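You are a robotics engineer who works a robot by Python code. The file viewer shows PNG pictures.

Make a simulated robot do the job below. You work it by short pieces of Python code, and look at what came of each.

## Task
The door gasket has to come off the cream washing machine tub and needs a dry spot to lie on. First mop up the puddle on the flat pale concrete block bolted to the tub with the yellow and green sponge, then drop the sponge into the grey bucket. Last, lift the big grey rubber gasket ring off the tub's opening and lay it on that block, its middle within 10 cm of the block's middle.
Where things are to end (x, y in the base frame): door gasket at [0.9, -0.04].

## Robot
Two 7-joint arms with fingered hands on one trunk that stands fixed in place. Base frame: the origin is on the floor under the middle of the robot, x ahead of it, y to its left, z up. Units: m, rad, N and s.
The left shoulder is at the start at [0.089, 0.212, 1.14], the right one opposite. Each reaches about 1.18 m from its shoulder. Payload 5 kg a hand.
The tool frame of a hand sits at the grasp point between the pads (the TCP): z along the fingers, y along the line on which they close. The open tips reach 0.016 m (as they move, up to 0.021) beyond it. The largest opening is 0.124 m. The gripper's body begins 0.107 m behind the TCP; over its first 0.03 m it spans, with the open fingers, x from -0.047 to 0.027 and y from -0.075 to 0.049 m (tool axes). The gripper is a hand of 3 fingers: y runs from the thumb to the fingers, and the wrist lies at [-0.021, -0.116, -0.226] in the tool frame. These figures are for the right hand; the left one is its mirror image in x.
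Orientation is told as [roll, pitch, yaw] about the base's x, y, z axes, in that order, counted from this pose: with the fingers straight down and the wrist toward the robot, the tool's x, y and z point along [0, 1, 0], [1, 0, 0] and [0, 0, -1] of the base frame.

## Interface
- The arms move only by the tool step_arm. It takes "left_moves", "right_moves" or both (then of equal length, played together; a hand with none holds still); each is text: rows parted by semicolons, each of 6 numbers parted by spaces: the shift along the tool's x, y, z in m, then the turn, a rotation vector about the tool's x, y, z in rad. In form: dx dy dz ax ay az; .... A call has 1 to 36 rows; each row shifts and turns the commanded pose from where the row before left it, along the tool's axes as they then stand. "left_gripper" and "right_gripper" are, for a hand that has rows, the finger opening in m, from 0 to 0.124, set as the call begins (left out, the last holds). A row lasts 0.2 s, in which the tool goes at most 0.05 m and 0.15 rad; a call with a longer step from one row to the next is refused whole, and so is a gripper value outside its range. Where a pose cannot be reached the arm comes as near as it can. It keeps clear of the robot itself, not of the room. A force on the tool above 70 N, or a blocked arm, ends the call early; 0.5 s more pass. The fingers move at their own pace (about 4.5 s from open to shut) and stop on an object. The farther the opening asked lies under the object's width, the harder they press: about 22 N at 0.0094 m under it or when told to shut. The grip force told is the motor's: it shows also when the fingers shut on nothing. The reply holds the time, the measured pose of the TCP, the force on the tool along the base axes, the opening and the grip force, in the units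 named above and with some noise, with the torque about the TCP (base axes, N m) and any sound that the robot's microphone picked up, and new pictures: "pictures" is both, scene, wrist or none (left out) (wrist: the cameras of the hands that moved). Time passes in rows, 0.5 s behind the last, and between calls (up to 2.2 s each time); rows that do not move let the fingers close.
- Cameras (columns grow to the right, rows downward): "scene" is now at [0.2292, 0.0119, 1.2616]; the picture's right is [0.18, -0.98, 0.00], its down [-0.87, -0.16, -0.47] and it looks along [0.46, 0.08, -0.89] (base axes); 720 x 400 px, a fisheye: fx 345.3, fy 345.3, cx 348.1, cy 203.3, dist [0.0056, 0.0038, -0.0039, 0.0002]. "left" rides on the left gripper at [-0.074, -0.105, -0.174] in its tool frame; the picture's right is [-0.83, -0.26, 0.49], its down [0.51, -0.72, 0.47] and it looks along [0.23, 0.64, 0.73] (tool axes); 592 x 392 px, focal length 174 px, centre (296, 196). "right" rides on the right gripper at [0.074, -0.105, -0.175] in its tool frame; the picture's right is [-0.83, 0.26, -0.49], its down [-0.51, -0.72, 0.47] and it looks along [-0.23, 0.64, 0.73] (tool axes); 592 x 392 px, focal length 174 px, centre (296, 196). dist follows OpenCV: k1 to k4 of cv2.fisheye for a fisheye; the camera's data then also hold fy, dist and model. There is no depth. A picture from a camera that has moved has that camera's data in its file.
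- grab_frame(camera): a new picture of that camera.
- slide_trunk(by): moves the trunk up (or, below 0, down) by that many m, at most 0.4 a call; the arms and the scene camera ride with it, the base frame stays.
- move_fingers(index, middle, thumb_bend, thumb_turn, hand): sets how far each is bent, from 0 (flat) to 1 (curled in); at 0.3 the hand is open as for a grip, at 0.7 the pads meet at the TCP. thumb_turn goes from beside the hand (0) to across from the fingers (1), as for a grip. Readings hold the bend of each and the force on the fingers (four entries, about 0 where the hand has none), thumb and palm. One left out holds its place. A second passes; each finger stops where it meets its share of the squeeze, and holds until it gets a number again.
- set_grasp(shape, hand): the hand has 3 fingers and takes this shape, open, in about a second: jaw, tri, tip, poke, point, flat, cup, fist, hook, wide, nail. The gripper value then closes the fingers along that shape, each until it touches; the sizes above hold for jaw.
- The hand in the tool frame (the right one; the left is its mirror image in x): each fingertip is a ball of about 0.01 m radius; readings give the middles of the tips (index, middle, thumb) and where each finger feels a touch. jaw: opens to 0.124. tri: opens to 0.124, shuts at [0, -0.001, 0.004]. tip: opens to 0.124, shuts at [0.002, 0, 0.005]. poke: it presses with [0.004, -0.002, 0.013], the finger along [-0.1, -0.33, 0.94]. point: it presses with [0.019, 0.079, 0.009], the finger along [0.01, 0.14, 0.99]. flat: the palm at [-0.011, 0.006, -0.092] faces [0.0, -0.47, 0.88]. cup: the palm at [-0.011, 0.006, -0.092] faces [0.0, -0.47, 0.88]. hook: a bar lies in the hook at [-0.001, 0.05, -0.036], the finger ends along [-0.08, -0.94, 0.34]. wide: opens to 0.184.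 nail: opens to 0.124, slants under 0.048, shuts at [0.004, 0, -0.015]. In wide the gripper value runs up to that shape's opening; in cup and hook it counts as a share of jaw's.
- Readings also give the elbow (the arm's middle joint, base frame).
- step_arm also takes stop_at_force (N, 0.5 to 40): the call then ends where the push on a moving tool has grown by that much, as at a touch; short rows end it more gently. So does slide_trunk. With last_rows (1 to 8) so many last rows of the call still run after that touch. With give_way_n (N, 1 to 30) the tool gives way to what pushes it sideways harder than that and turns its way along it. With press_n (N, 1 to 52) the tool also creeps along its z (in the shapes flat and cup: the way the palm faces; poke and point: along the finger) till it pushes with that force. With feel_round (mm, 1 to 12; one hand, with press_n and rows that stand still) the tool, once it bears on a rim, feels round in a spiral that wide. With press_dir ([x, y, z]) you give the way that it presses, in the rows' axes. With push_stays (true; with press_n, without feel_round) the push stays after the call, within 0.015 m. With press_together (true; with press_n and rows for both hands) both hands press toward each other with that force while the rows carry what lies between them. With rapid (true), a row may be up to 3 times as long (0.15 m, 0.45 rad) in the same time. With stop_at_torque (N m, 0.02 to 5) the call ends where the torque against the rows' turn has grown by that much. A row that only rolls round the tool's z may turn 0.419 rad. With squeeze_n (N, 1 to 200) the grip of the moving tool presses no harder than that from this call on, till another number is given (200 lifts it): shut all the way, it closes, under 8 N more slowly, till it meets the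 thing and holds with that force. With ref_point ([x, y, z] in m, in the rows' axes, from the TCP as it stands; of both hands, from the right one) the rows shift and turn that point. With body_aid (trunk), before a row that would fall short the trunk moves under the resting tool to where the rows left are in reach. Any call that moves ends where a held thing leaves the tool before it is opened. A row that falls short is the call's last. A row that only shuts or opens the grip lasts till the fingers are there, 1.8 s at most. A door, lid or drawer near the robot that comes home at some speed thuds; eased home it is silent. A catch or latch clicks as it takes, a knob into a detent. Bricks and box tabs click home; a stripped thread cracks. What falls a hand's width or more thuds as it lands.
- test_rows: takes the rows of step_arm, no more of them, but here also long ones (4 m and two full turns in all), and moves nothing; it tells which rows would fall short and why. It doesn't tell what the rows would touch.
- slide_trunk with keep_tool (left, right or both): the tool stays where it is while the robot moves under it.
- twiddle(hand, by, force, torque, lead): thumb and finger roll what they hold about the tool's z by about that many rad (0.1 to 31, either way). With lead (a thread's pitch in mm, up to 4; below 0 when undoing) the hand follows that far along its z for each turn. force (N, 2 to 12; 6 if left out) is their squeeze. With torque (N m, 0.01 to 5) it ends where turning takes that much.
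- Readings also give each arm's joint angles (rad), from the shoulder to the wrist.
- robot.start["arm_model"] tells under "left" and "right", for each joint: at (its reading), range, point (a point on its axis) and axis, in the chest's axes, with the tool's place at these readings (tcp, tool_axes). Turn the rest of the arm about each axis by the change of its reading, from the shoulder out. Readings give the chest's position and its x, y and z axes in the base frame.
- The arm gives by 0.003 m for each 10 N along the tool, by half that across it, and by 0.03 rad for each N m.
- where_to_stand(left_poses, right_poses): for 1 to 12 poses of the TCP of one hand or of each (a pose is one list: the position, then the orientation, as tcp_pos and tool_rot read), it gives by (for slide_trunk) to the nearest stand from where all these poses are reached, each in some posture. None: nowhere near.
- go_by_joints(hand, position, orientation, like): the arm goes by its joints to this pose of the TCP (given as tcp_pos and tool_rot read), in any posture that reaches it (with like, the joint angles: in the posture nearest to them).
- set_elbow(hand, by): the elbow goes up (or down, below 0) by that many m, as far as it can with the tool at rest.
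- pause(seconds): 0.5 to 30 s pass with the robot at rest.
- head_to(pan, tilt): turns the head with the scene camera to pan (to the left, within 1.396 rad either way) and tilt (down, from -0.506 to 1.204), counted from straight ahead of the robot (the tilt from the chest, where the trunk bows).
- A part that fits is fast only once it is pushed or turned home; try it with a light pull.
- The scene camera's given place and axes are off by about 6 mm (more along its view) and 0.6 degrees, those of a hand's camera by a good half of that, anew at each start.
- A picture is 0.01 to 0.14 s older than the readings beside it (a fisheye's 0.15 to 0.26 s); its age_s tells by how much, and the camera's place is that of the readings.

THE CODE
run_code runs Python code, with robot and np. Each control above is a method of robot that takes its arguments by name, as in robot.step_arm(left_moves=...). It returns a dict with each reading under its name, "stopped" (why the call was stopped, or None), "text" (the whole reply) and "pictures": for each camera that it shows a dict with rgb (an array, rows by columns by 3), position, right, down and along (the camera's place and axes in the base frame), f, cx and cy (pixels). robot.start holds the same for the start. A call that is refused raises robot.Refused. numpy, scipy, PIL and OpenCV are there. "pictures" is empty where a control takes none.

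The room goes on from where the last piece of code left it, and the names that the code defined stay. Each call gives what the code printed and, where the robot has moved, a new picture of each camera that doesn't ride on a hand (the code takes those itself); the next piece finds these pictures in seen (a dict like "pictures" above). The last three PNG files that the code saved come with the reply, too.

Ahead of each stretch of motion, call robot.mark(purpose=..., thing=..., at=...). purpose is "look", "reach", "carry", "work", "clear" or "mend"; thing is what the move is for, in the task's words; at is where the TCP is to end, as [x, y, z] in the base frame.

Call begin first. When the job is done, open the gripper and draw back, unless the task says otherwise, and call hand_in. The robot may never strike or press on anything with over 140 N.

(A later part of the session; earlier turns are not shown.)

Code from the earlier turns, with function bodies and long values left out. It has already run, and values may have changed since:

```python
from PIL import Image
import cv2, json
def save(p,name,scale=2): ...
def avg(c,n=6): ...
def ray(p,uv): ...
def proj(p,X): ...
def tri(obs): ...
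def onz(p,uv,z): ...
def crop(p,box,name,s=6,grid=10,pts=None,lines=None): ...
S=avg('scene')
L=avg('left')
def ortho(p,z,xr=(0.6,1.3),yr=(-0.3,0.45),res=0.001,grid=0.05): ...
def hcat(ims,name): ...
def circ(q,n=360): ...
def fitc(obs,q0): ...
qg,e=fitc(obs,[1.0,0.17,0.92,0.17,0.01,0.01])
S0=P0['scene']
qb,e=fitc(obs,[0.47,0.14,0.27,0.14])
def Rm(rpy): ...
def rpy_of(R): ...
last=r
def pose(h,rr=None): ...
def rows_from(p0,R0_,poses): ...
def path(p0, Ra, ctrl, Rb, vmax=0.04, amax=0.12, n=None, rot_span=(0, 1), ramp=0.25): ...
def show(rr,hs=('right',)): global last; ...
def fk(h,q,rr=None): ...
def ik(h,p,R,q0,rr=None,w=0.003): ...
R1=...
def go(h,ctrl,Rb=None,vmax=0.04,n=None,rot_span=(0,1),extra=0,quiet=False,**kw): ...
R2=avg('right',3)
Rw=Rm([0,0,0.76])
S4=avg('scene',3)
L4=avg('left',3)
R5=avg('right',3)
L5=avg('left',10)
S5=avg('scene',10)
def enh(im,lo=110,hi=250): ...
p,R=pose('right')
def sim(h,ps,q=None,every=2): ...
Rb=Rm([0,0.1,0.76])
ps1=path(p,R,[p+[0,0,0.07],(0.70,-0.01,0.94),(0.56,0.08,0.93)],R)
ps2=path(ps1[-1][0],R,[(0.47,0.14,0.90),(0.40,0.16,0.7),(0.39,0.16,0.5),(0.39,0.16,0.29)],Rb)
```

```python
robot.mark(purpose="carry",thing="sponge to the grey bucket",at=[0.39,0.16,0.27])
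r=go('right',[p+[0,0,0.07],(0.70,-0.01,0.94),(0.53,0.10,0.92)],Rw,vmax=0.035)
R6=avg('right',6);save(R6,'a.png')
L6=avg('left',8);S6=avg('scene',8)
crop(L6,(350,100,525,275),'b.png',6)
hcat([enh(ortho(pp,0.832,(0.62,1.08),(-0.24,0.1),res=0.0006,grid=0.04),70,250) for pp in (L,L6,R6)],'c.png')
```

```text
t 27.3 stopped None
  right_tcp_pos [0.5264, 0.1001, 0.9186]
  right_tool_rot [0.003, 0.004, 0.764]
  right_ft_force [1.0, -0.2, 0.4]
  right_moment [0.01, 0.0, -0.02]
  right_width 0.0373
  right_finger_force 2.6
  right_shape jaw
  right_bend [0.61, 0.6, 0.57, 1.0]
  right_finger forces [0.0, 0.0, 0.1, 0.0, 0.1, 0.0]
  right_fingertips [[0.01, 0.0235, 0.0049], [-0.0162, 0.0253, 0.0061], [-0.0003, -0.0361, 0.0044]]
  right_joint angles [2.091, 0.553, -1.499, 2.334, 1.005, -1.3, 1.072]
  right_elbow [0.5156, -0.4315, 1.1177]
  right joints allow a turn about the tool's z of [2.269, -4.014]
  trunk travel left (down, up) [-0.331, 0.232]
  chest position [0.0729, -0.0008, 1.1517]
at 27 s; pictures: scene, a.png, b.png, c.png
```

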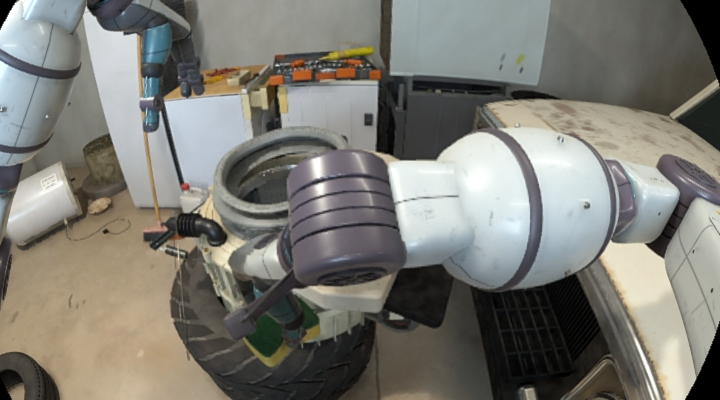

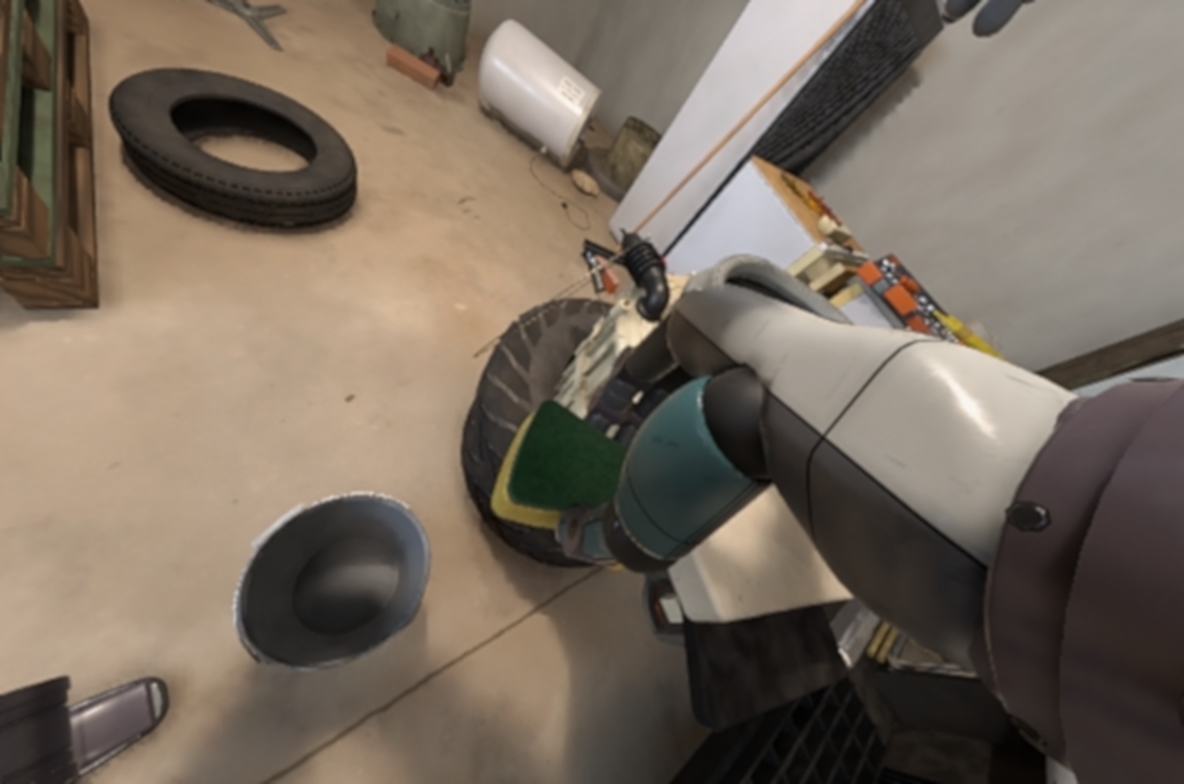

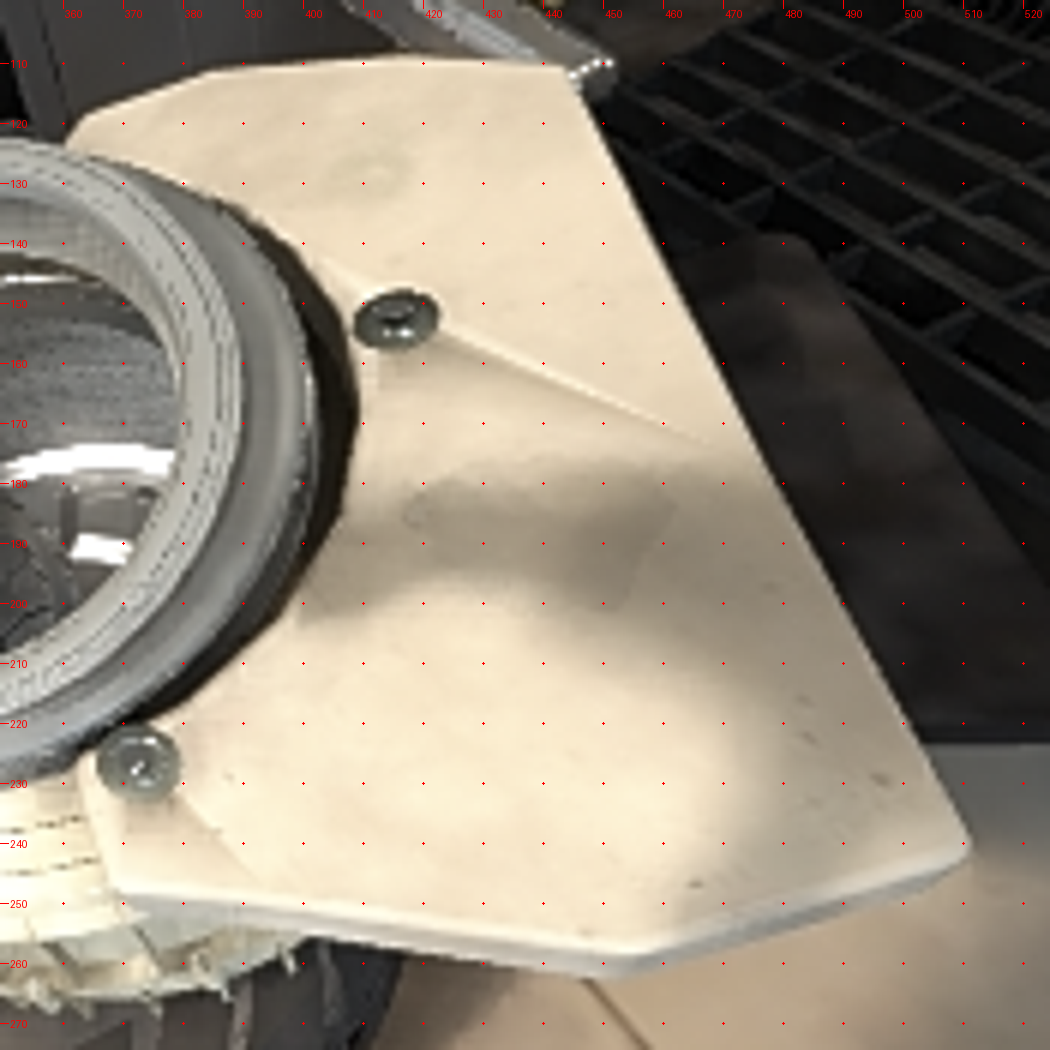

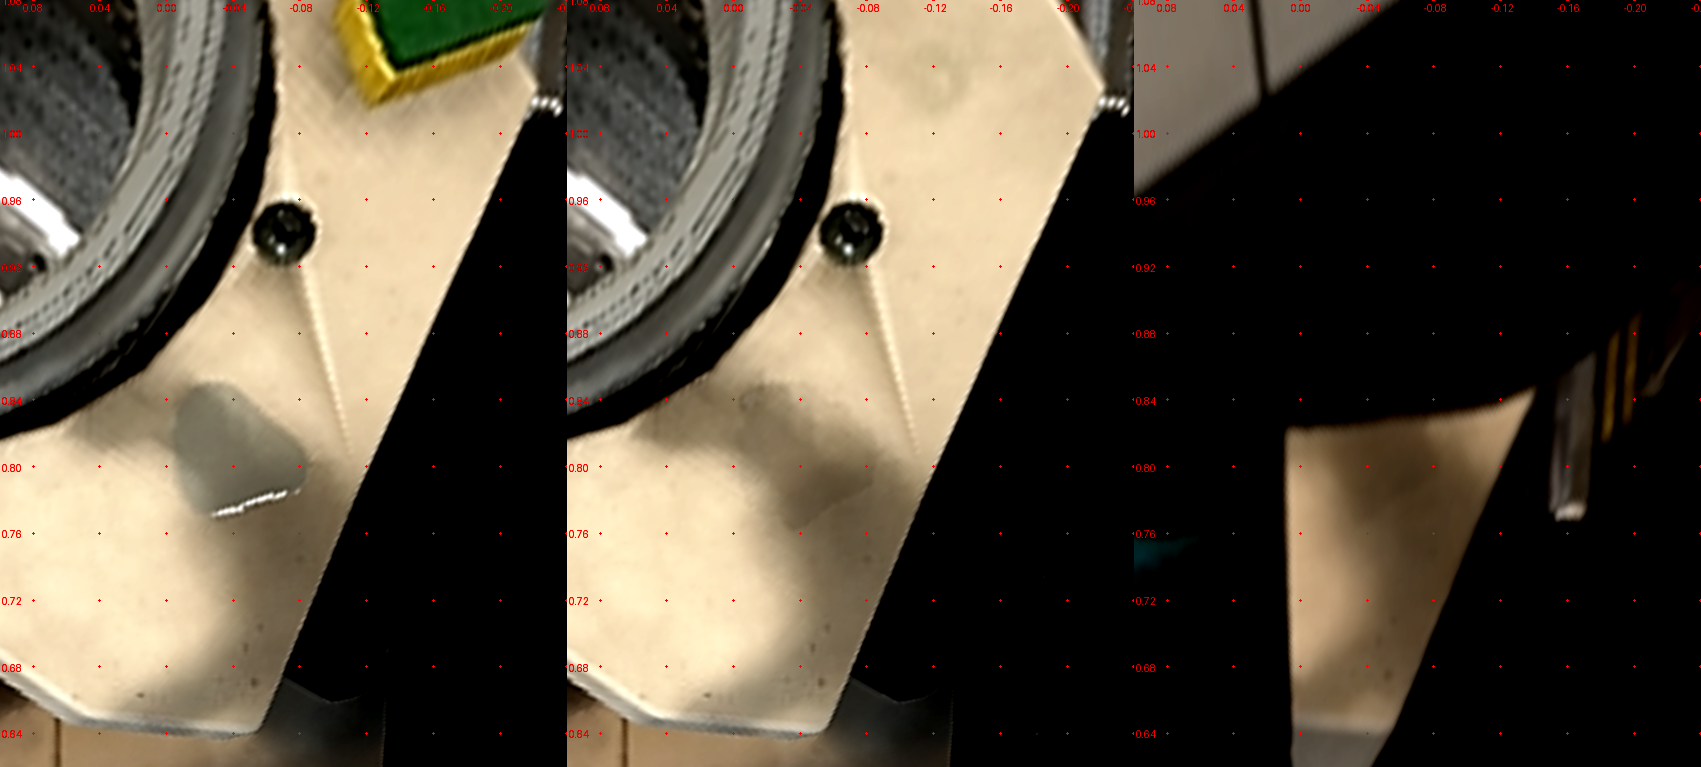

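```python
L6=avg('left',20)
def g(pp): 
    return np.array(ortho(pp,0.832,(0.72,0.90),(-0.13,0.05),res=0.0003,grid=1.0)).astype(float)
A,B=g(L),g(L6)
print(A[450:520,30:100].mean((0,1)),B[450:520,30:100].mean((0,1)))
Bl=np.log(B.mean(2)+1);hp=Bl-cv2.GaussianBlur(Bl,(0,0),25)
ratio=(B.mean(2)+1)/(A.mean(2)+1)
hcat([enh(Image.fromarray(B.astype(np.uint8)),100,230),Image.fromarray(np.clip(128+hp*2000,0,255).astype(np.uint8)).convert('RGB'),Image.fromarray(np.clip(128+(ratio-1)*400,0,255).astype(np.uint8)).convert('RGB')],'a.png')
print(L6['rgb'][176:206:2,412:468:3].mean(2).round().astype(int))
print(L['rgb'][176:206:2,412:468:3].mean(2).round().astype(int))
```

```text
[249.0806 236.2088 207.599 ] [246.4945 230.2278 200.5427]
[[207 207 206 208 212 212 208 210 210 193 195 198 196 185 190 189 185 188
  181]
 [198 202 204 204 212 200 196 196 195 192 185 179 176 170 167 163 169 160
  161]
 [188 193 189 187 167 181 185 179 188 182 170 166 162 157 151 146 150 148
  147]
 [181 179 172 158 158 160 165 167 162 167 162 157 154 147 144 137 136 140
  140]
 [167 164 144 148 153 153 152 156 154 153 157 151 146 138 134 129 127 135
  136]
 [157 154 146 139 143 145 145 145 144 144 144 141 134 129 125 123 124 130
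  131]
 [145 147 145 140 143 146 145 146 146 144 140 133 124 123 120 119 124 128
  128]
 [140 145 146 152 143 144 146 147 146 142 139 131 125 122 118 118 125 124
  126]
 [146 149 149 147 142 146 146 149 146 143 138 132 125 125 118 124 123 124
  125]
 [149 153 153 151 150 151 153 152 151 145 140 132 125 123 122 129 124 126
  127]
 [151 155 160 168 173 170 169 169 166 154 142 133 128 125 124 130 128 127
  127]
 [152 165 181 193 191 192 186 186 183 170 154 141 135 130 124 131 132 130
  127]
 [168 189 201 208 214 209 211 202 198 180 168 150 142 134 138 137 136 136
  133]
 [194 203 207 215 217 217 215 215 201 188 175 165 158 149 147 144 141 138
  137]
 [210 215 218 222 222 223 222 221 211 198 186 175 167 163 159 152 146 139
  140]]
[[212 214 214 216 220 222 219 215 214 207 213 206 201 198 196 191 188 188
  181]
 [204 210 212 216 223 191 183 184 188 188 181 178 175 169 175 178 174 165
  167]
 [197 204 208 200 173 180 178 175 177 173 162 161 158 154 150 143 142 151
  151]
 [188 187 176 145 152 155 162 162 158 164 156 153 152 147 144 139 136 143
  143]
 [177 173 157 145 149 151 149 153 152 149 151 150 146 140 138 134 131 137
  139]
 [168 167 148 143 147 148 148 147 145 144 144 142 140 136 133 131 127 135
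  134]
 [159 159 156 143 146 148 147 147 145 145 142 139 133 131 129 116 144 129
  129]
 [149 155 158 160 147 147 147 147 147 144 142 137 132 130 115 211 126 128
  129]
 [157 161 162 158 147 149 148 149 147 145 141 137 133 131 255 121 127 127
  128]
 [160 164 161 159 158 150 151 150 151 147 142 137 132 139 118 133 129 127
  128]
 [163 166 185 187 192 187 167 173 163 153 143 138 127 255 131 134 130 129
  128]
 [163 179 195 203 206 206 195 179 177 166 152 140 255 127 136 136 134 132
  128]
 [177 195 202 215 221 217 219 201 183 172 160 168 134 146 144 140 138 138
  133]
 [206 209 216 222 223 225 221 218 208 192 179 170 164 155 151 148 143 139
  136]
 [218 223 226 229 229 229 228 224 214 202 190 177 173 166 161 156 148 140
  139]]
at 27 s; pictures: a.png
```

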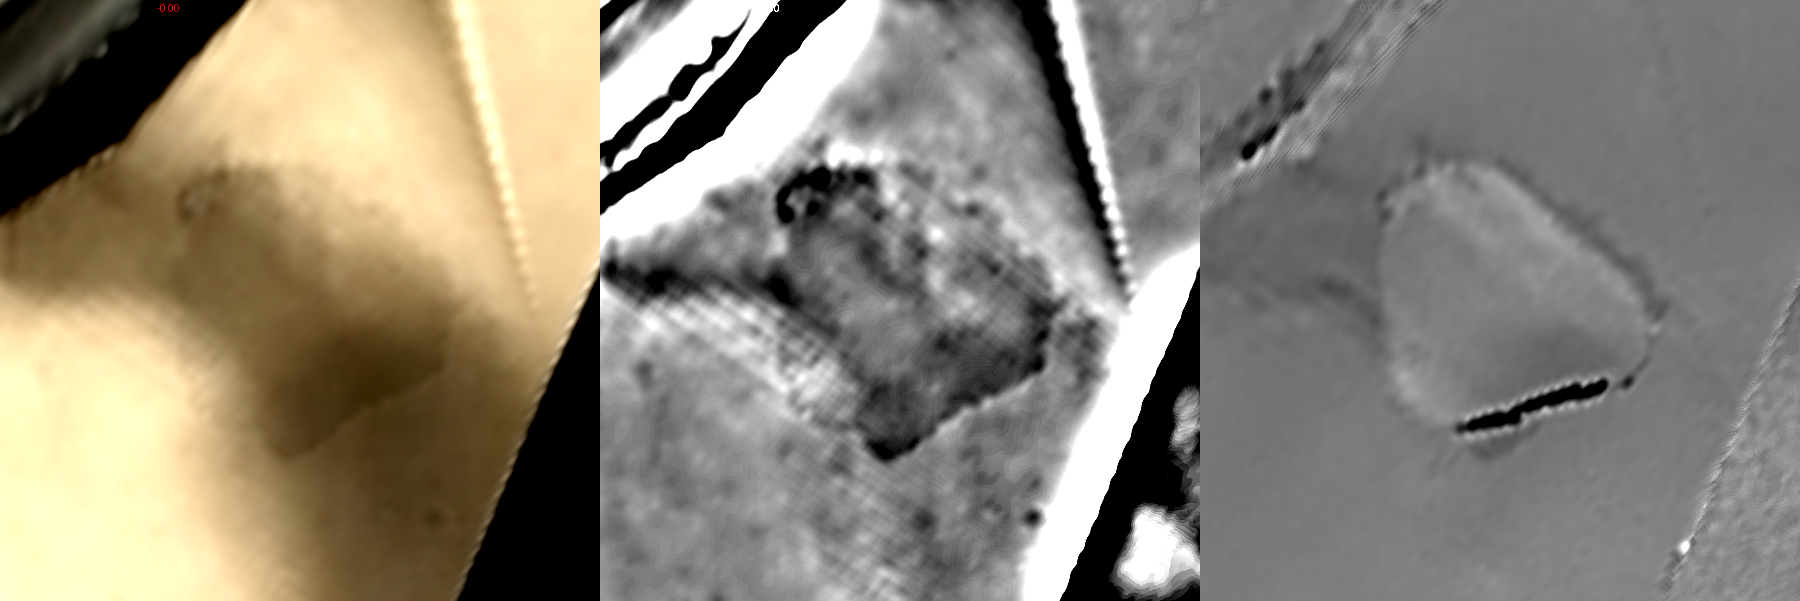

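```python
crop(R1,(0,25,260,290),'a.png',5,lines=[circ(qg)])
crop(R2,(0,0,280,270),'b.png',5)
crop(R5,(225,30,425,200),'c.png',7,lines=[circ(qg)])
p5=np.array([0.7842,-0.063,0.8524]);R5m=Rm([0,0.002,0.753])
for o in [[(L5,(427.5,173)),(S5,(356,208))],[(L5,(432,183)),(S5,(355,211))],[(L5,(444,199)),(S5,(358.5,237)),(R5,(276,199))],[(L5,(483,203)),(S5,(383,253)),(R5,(256,251))]]:
    X,e=tri(o);print(X,e,R5m.T@(X-p5))
```

```text
[ 0.8311 -0.0203  0.8826] [[-1.3, 2.3], [2.3, -1.9]] [-0.0009  0.0634 -0.0304]
[ 0.8021 -0.0126  0.8913] [[0.2, -0.2], [-0.3, 0.2]] [ 0.0246  0.0474 -0.039 ]
[ 0.7679 -0.0179  0.8564] [[0.0, -0.2], [-1.0, -1.1], [-1.4, 2.1]] [ 0.0441  0.0189 -0.004 ]
[ 0.7233 -0.065   0.8544] [[-0.7, 0.3], [0.1, -0.8], [-1.0, 1.4]] [ 0.0402 -0.0458 -0.0019]
at 27 s; pictures: a.png, b.png, c.png
```

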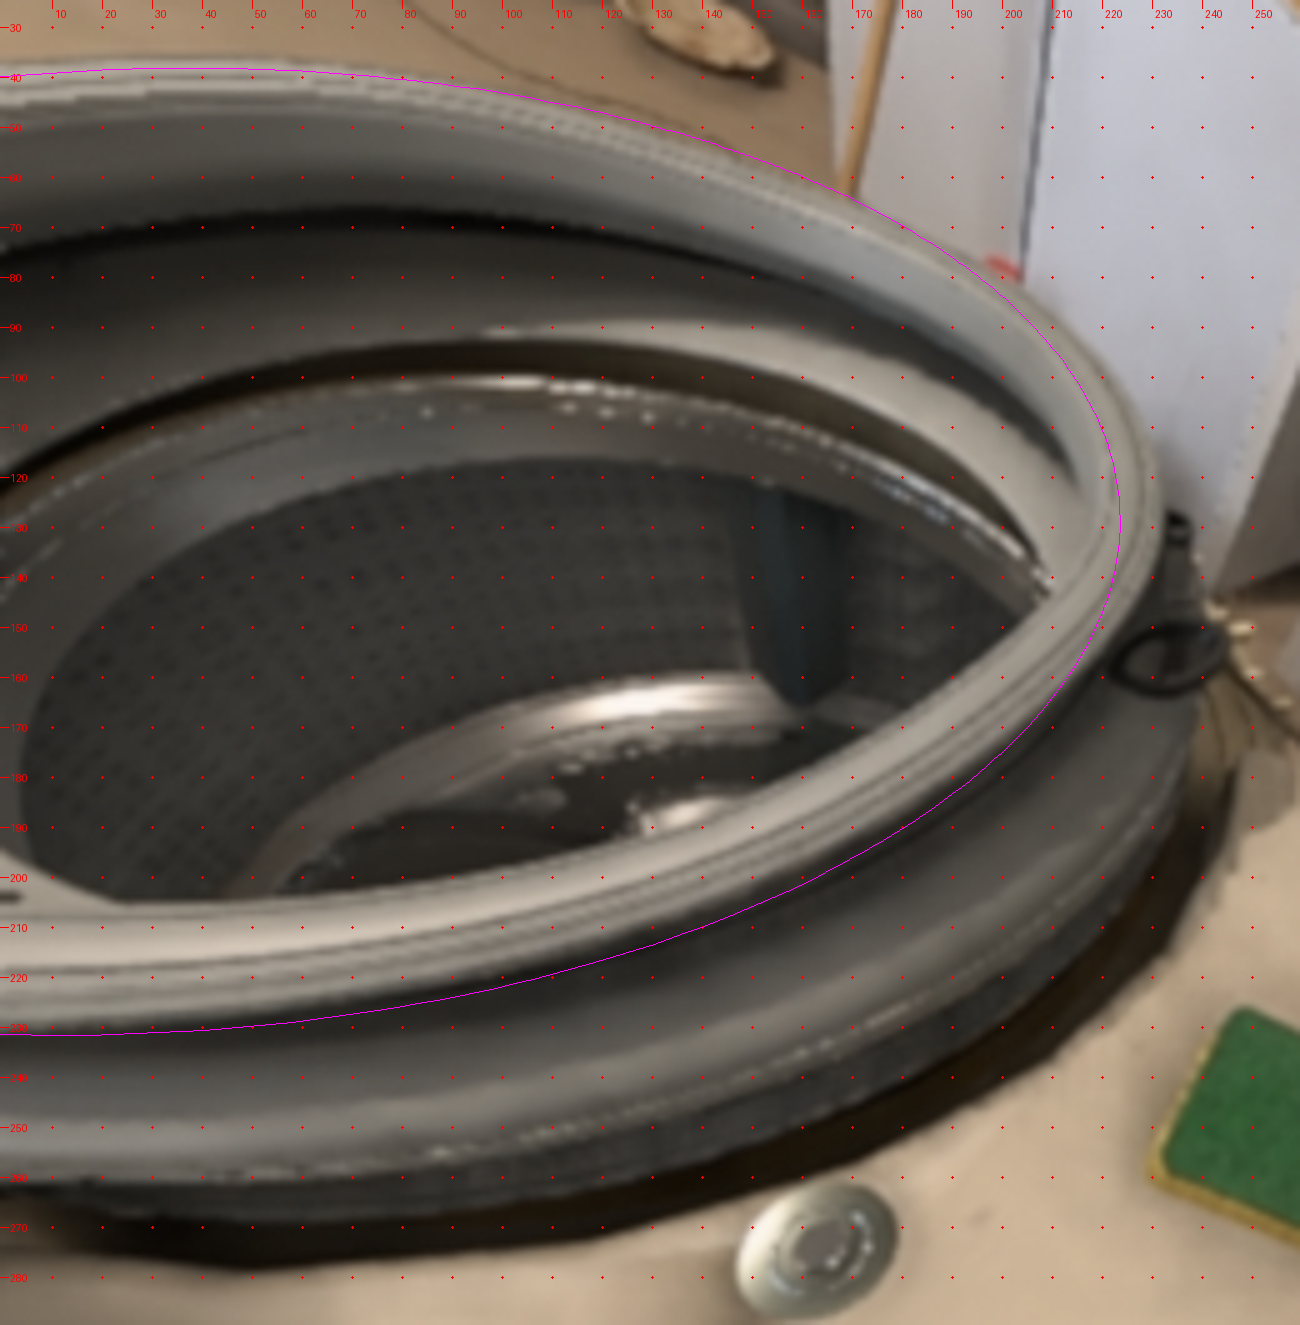

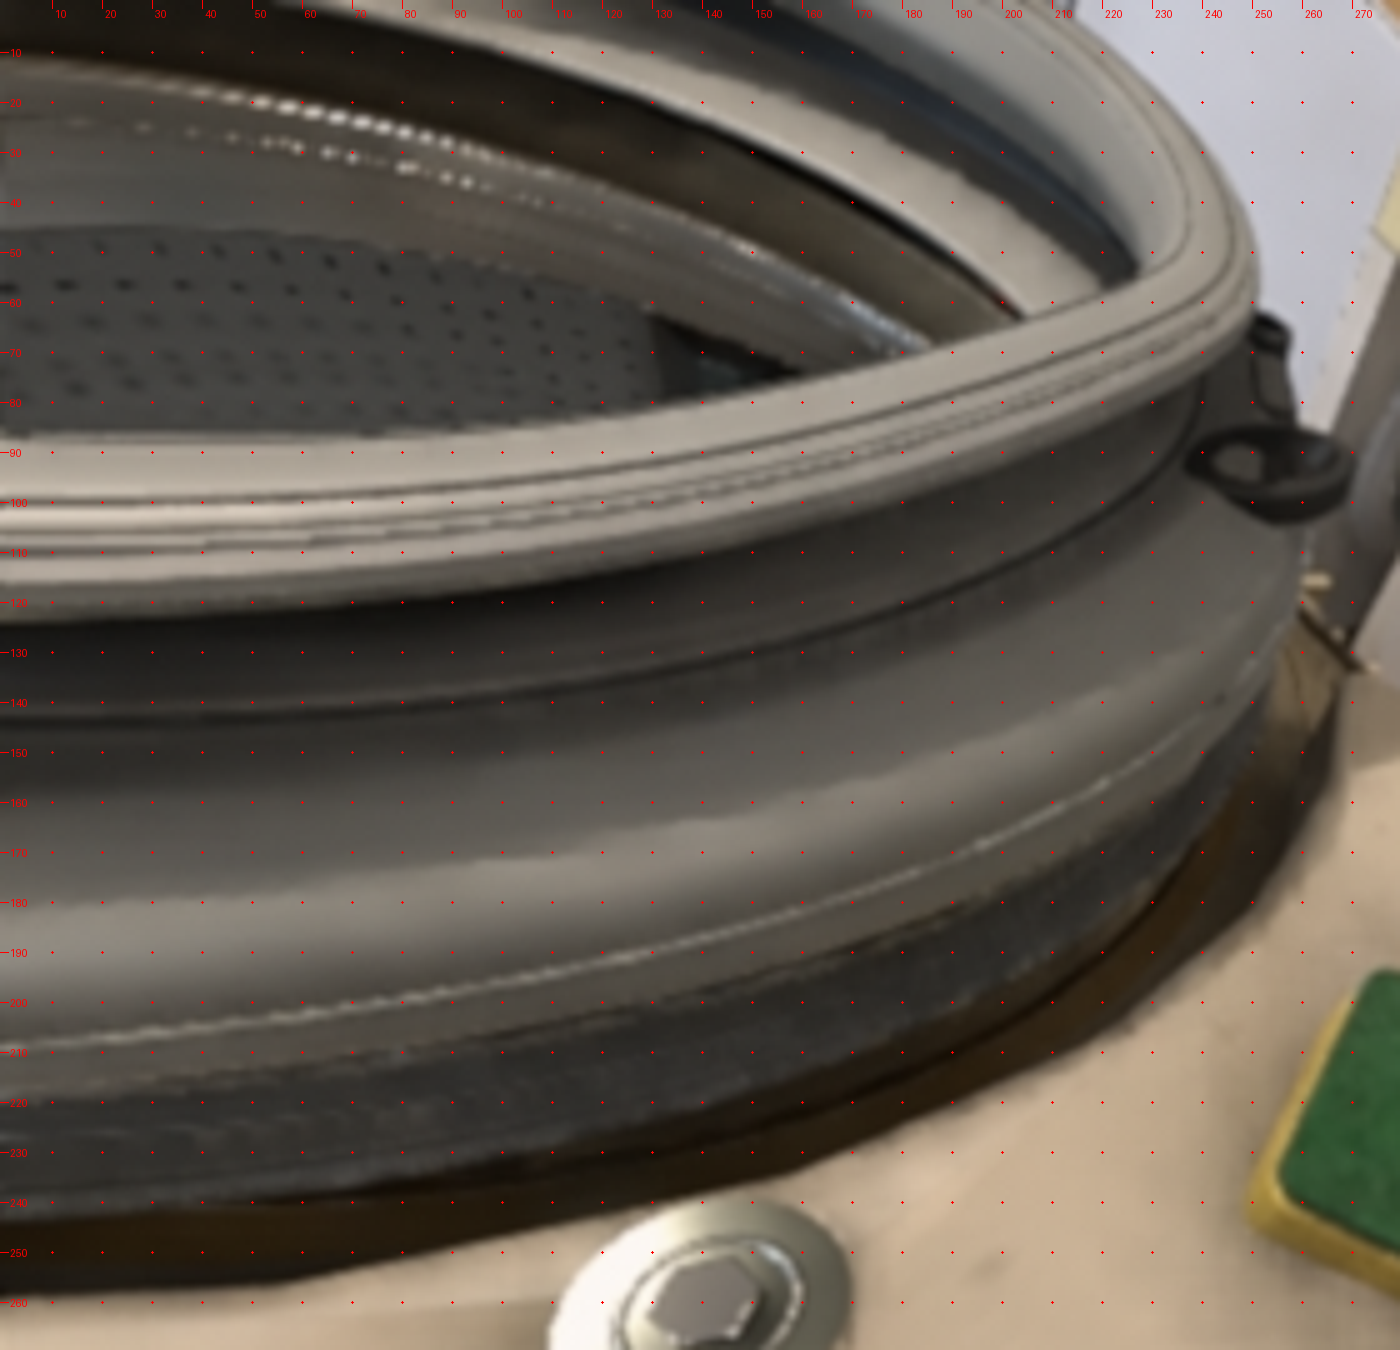

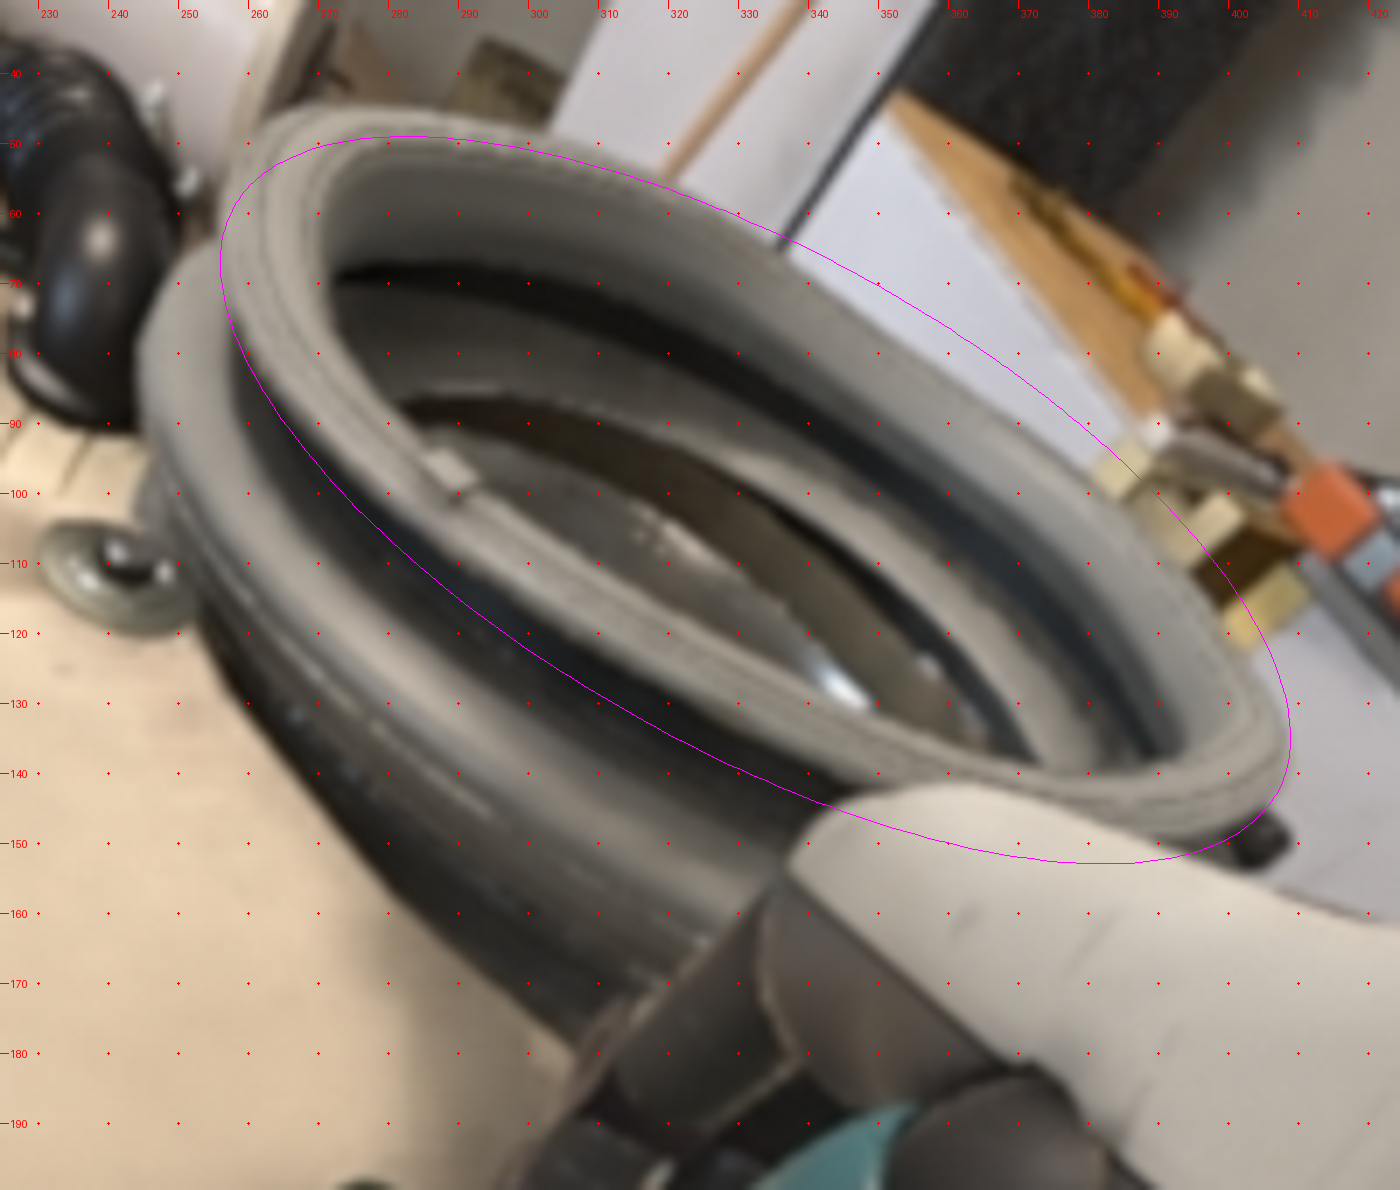

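```python
Rw2=Rm([0,0,0.0])
st=np.array([0.846,-0.042,0.855])
robot.mark(purpose="work",thing="wet film left of the puddle on the concrete block",at=[0.765,-0.04,0.852])
r=go('right',[(0.68,0.02,0.935),(0.835,-0.045,0.92),st],Rw2,vmax=0.04,rot_span=(0,0.8))
if r['stopped'] is None:
    p,R=pose('right');pts=[];N=31
    for i in range(1,N+1):
        a=i/N
        x=0.846-0.081*(a*a*(3-2*a))
        y=-0.042+0.014*np.sin(2*np.pi*2.5*a)*min(1,10*a,6*(1-a))
        pts.append((np.array([x,y,p[2]]),Rw2))
    r=robot.step_arm(right_moves=rows_from(p,R,[(p,Rw2)]*3+pts),press_n=4)
    show(r)
R7=avg('right',3);save(R7,'a.png')
L7=avg('left',8);crop(L7,(380,120,520,260),'c.png',7)
```

```text
t 30.3 stopped None
  right_tcp_pos [0.8479, -0.0432, 0.8565]
  right_tool_rot [0.003, -0.003, 0.001]
  right_ft_force [0.7, 0.1, 0.2]
  right_moment [0.01, -0.03, -0.02]
  right_width 0.0373
  right_finger_force 2.6
  right_shape jaw
  right_bend [0.61, 0.6, 0.57, 1.0]
  right_finger forces [0.1, 0.0, 0.0, 0.0, 0.1, 0.1]
  right_fingertips [[0.01, 0.0235, 0.0049], [-0.0162, 0.0253, 0.0061], [-0.0003, -0.0361, 0.0044]]
  right_joint angles [2.037, 0.583, -1.531, 1.7, 0.871, -1.29, 1.206]
  right_elbow [0.5071, -0.4421, 1.0936]
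  right joints allow a turn about the tool's z of [2.269, -3.665]
  trunk travel left (down, up) [-0.331, 0.232]
  chest position [0.072, -0.0004, 1.1503]
t 37.7 stopped None
  right_tcp_pos [0.7645, -0.0402, 0.8509]
  right_tool_rot [-0.001, -0.002, 0.0]
  right_ft_force [0.5, 1.4, 3.2]
  right_moment [-0.01, 0.0, -0.03]
  right_width 0.0374
  right_finger_force 3.4
  right_shape jaw
  right_bend [0.6, 0.6, 0.57, 1.0]
  right_finger forces [0.1, 0.0, 0.0, 0.0, 0.0, 0.1]
  right_fingertips [[0.0082, 0.025, 0.0048], [-0.0155, 0.0248, 0.0047], [0.0003, -0.0375, 0.0037]]
  right_joint angles [1.981, 0.651, -1.497, 1.932, 0.803, -1.408, 1.319]
  right_elbow [0.4877, -0.4731, 1.0717]
  right joints allow a turn about the tool's z of [1.92, -4.014]
  trunk travel left (down, up) [-0.331, 0.232]
  chest position [0.0717, -0.0001, 1.1503]
at 38 s; pictures: scene, a.png, c.png
```

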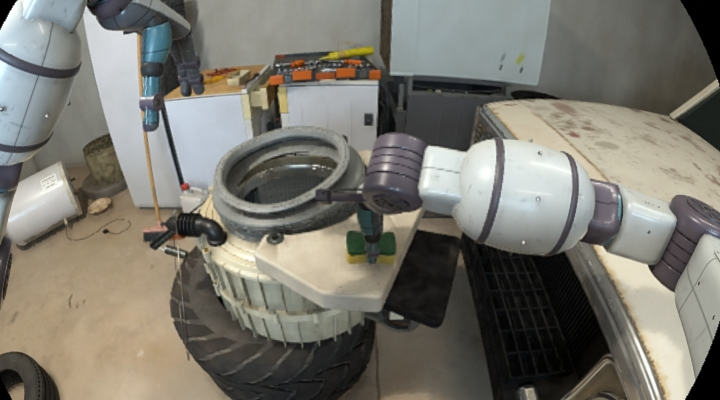

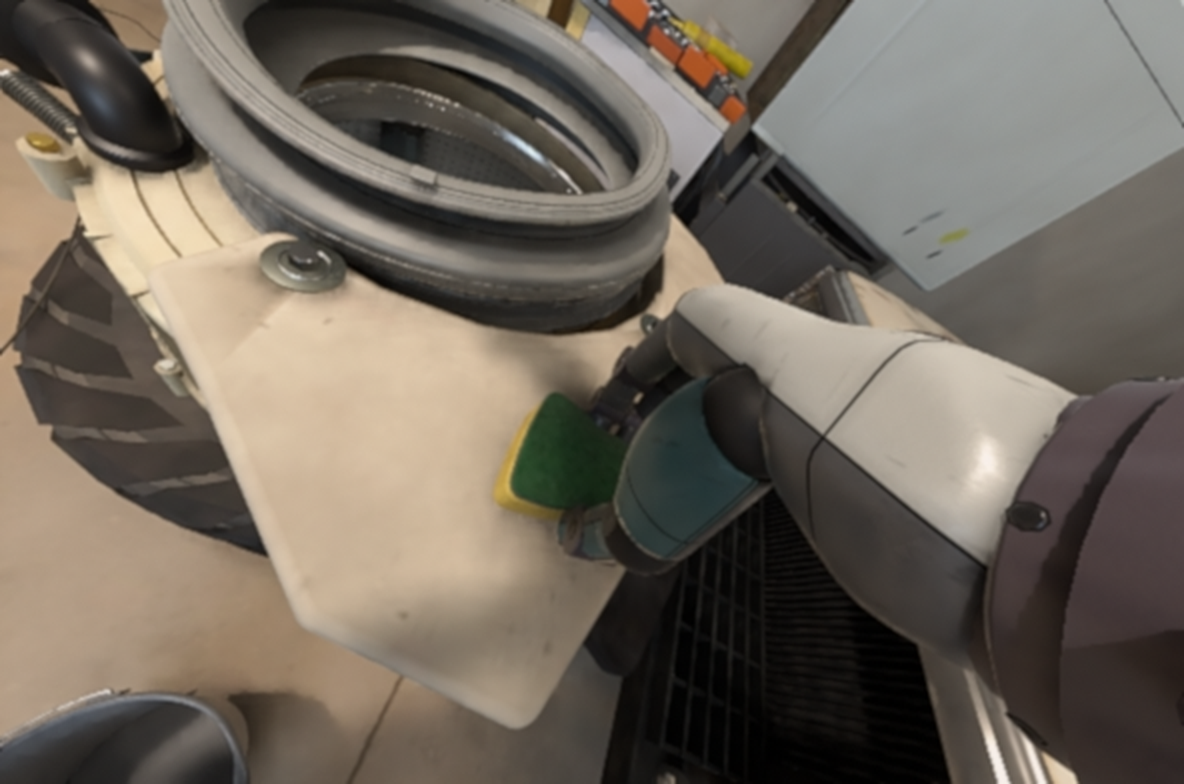

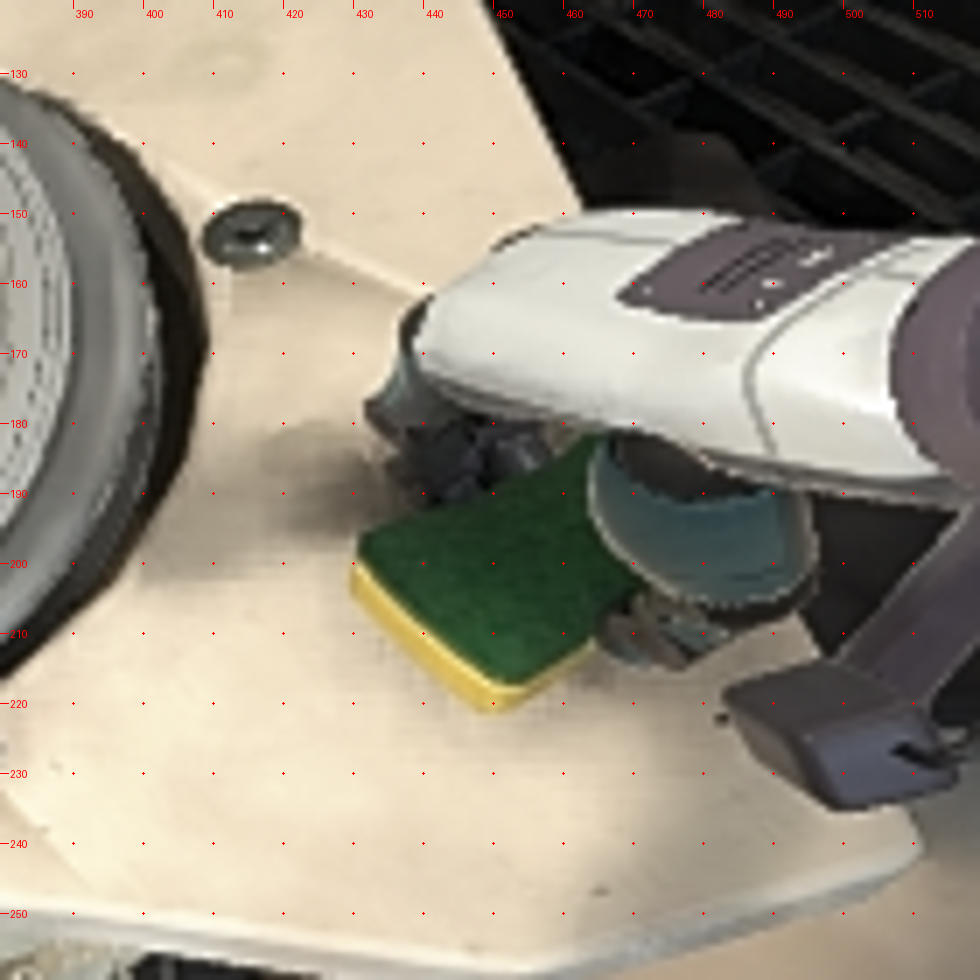

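```python
robot.mark(purpose="carry",thing="sponge to the grey bucket",at=[0.39,0.16,0.27])
p,R=pose('right')
ctrl=[p+[0,0,0.07],(0.66,0.02,0.945),(0.50,0.11,0.93),(0.43,0.15,0.85),(0.41,0.157,0.68)]
Rb=Rm([0,0.05,0.76])
ps=path(p,R,ctrl,Rb,vmax=0.04,rot_span=(0.05,0.7))
sim('right',ps,every=3)
print(robot.test_rows(right_moves=rows_from(p,R,ps))['text'])
r=go('right',ctrl,Rb,vmax=0.04,rot_span=(0.05,0.7))
R8=avg('right',4);save(R8,'a.png')
L8=avg('left',16);S8=avg('scene',10)
crop(L8,(350,100,525,275),'b.png',6)
def hpf(pp):
    B=g(pp);Bl=np.log(B.mean(2)+1);hp=Bl-cv2.GaussianBlur(Bl,(0,0),25);return Image.fromarray(np.clip(128+hp*2000,0,255).astype(np.uint8)).convert('RGB')
hcat([hpf(L6),hpf(L8),hpf(S8)],'c.png')
```

```text
[ 0.764 -0.04   0.855] elbow [ 0.485 -0.473  1.074] wrist [ 0.648 -0.061  1.08 ] [ 1.99  0.65 -1.49  1.93  0.81 -1.41  1.32] 0.0
[ 0.747 -0.03   0.906] elbow [ 0.488 -0.475  1.099] wrist [ 0.633 -0.057  1.131] [ 2.04  0.65 -1.46  1.98  0.89 -1.45  1.27] 0.0
[0.657 0.022 0.937] elbow [ 0.496 -0.464  1.114] wrist [ 0.554 -0.027  1.164] [ 2.08  0.63 -1.43  2.15  0.98 -1.48  1.24] 0.0
[0.555 0.079 0.929] elbow [ 0.516 -0.428  1.11 ] wrist [0.469 0.01  1.158] [ 2.07  0.54 -1.44  2.3   0.99 -1.49  1.26] 0.0
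[0.466 0.129 0.877] elbow [ 0.534 -0.376  1.074] wrist [0.4   0.045 1.108] [ 2.01  0.42 -1.53  2.39  0.9  -1.46  1.25] 0.0
[0.425 0.151 0.771] elbow [ 0.526 -0.348  0.999] wrist [0.364 0.064 1.002] [ 1.86  0.36 -1.71  2.37  0.63 -1.43  1.29] 0.0
[0.412 0.156 0.695] elbow [ 0.509 -0.344  0.951] wrist [0.351 0.069 0.926] [ 1.75  0.35 -1.82  2.31  0.46 -1.38  1.31] 0.0
[0.41  0.157 0.68 ] elbow [ 0.506 -0.344  0.943] wrist [0.349 0.07  0.911] [ 1.73  0.35 -1.83  2.29  0.43 -1.37  1.31] 0.0
every row is in reach
right fingertips at the last pose, as now bent (base frame): [[0.424, 0.179, 0.671], [0.44, 0.162, 0.671], [0.384, 0.131, 0.675]]
t 42.3 stopped None
  right_tcp_pos [0.4104, 0.155, 0.6751]
  right_tool_rot [-0.003, 0.055, 0.754]
  right_ft_force [-0.5, 0.0, 0.1]
  right_moment [0.0, -0.02, 0.02]
  right_width 0.0369
  right_finger_force 2.1
  right_shape jaw
  right_bend [0.6, 0.6, 0.57, 1.0]
  right_finger forces [0.1, 0.0, 0.1, 0.1, 0.1, 0.0]
  right_fingertips [[0.0077, 0.0241, 0.0046], [-0.0155, 0.0248, 0.0047], [0.0003, -0.0375, 0.0037]]
  right_joint angles [1.726, 0.354, -1.836, 2.285, 0.429, -1.365, 1.307]
  right_elbow [0.506, -0.344, 0.9394]
  right joints allow a turn about the tool's z of [1.571, -1.047]
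  trunk travel left (down, up) [-0.331, 0.232]
  chest position [0.0725, -0.0003, 1.1516]
at 42 s; pictures: scene, a.png, b.png, c.png
```

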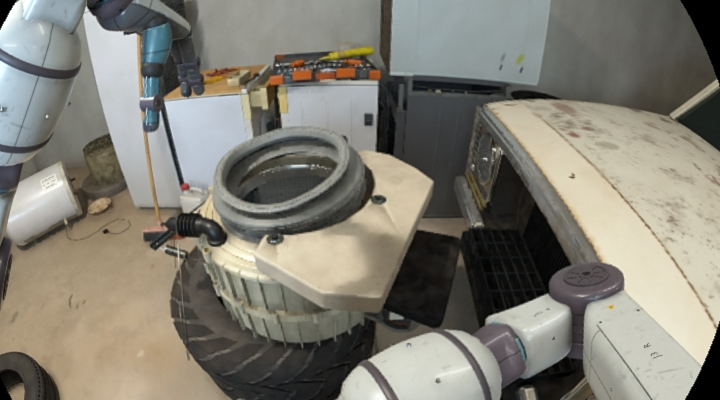

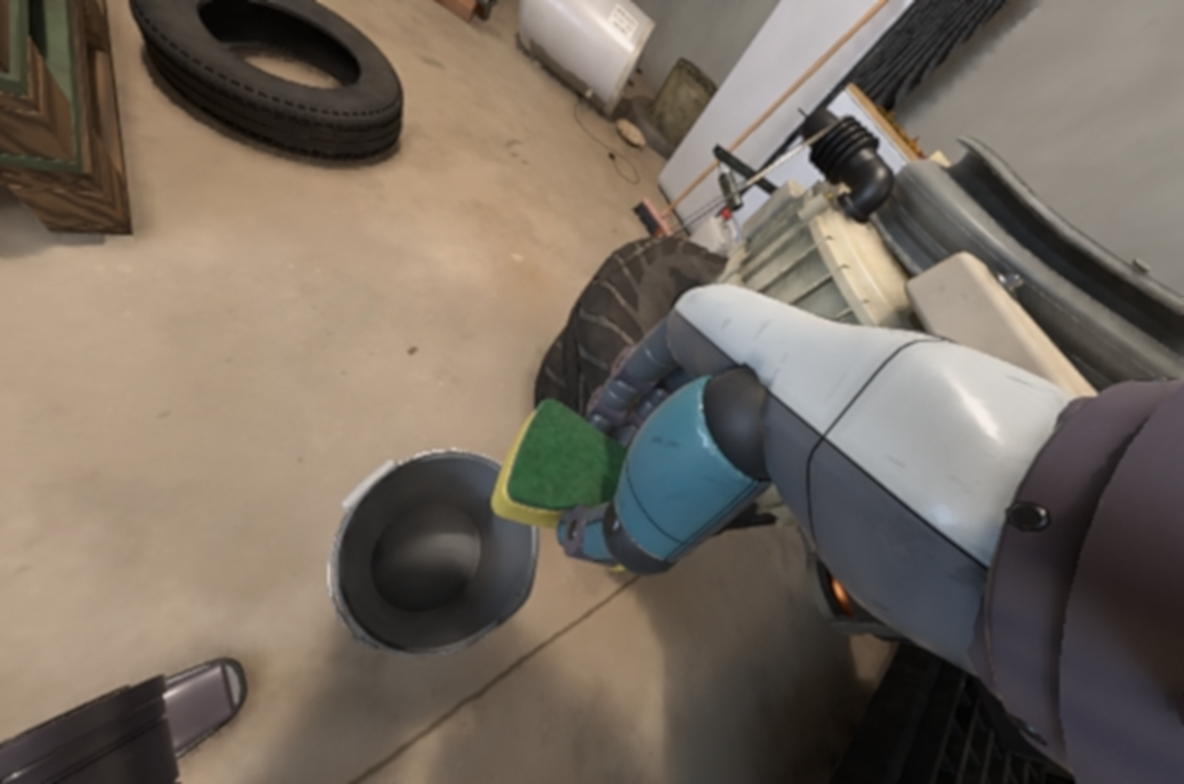

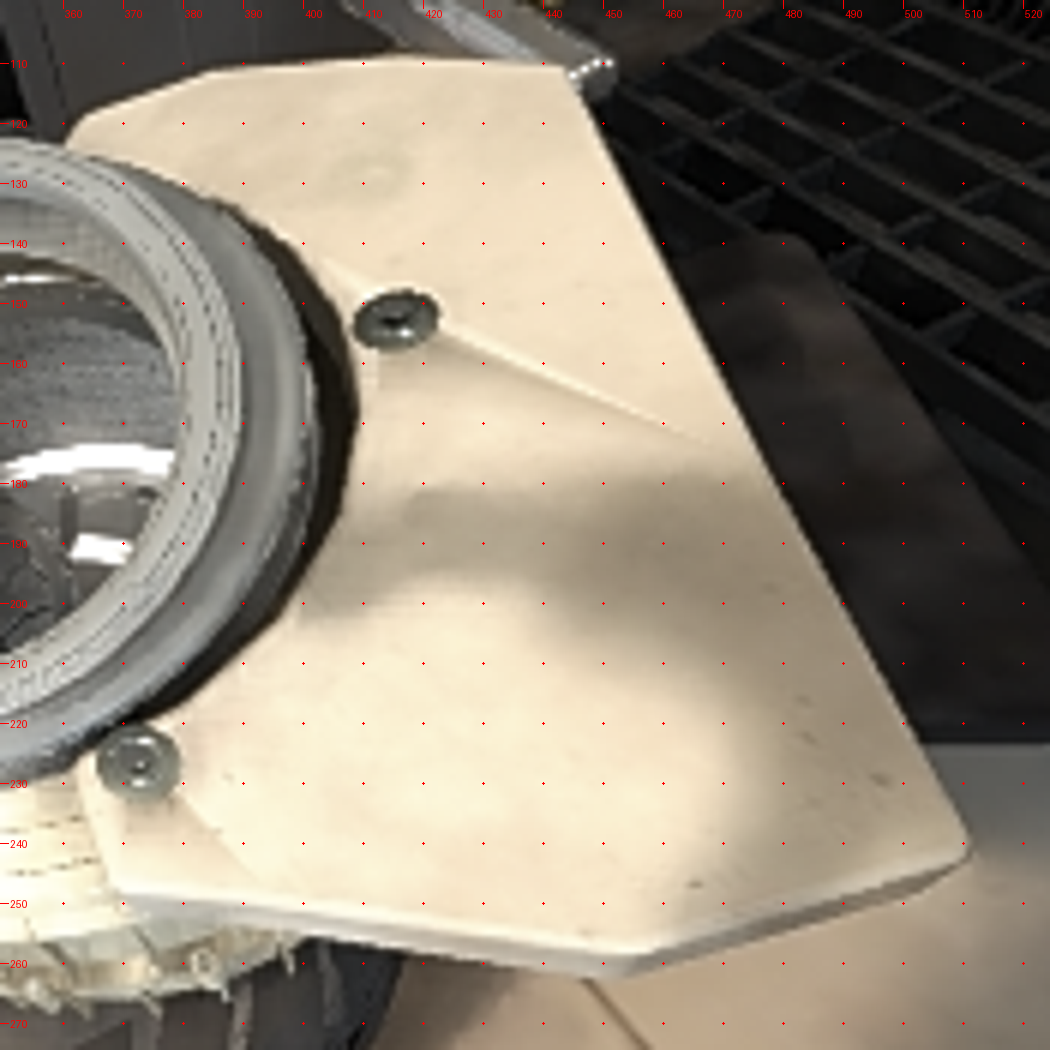

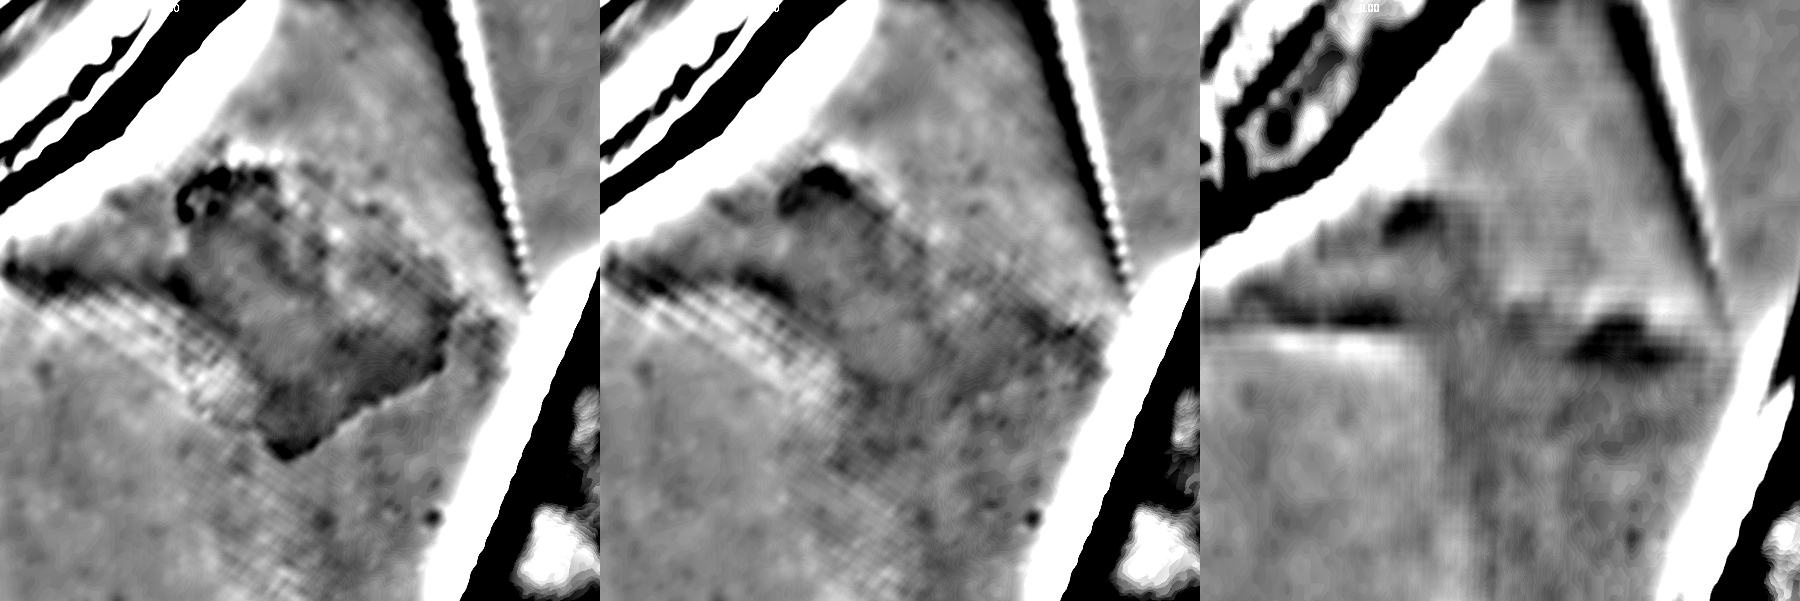

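```python
obs=[(S0,[(310,263.5),(285,270),(268,289),(263,312),(273,339),(292,353),(312,357),(335,349),(353,326),(330,266.5)]),
(R8,[(222,225),(198,231),(170,262),(164,287),(175,314),(195,325),(215,327),(240,319),(245,229)]),
(R6,[(185,246),(160,250),(135,264),(118,298),(122,322),(150,335),(180,327),(210,259)]),
(L,[(440,323.5),(420,329),(410,347),(413,370),(423,390),(500,366),(511,388)])]
qb,e=fitc(obs,qb);print(qb,e)
crop(R8,(150,190,330,345),'a.png',6,lines=[circ(qb)])
```

```text
[0.3898 0.1633 0.2427 0.1425] 1.1540842970469725
at 42 s; pictures: a.png
```

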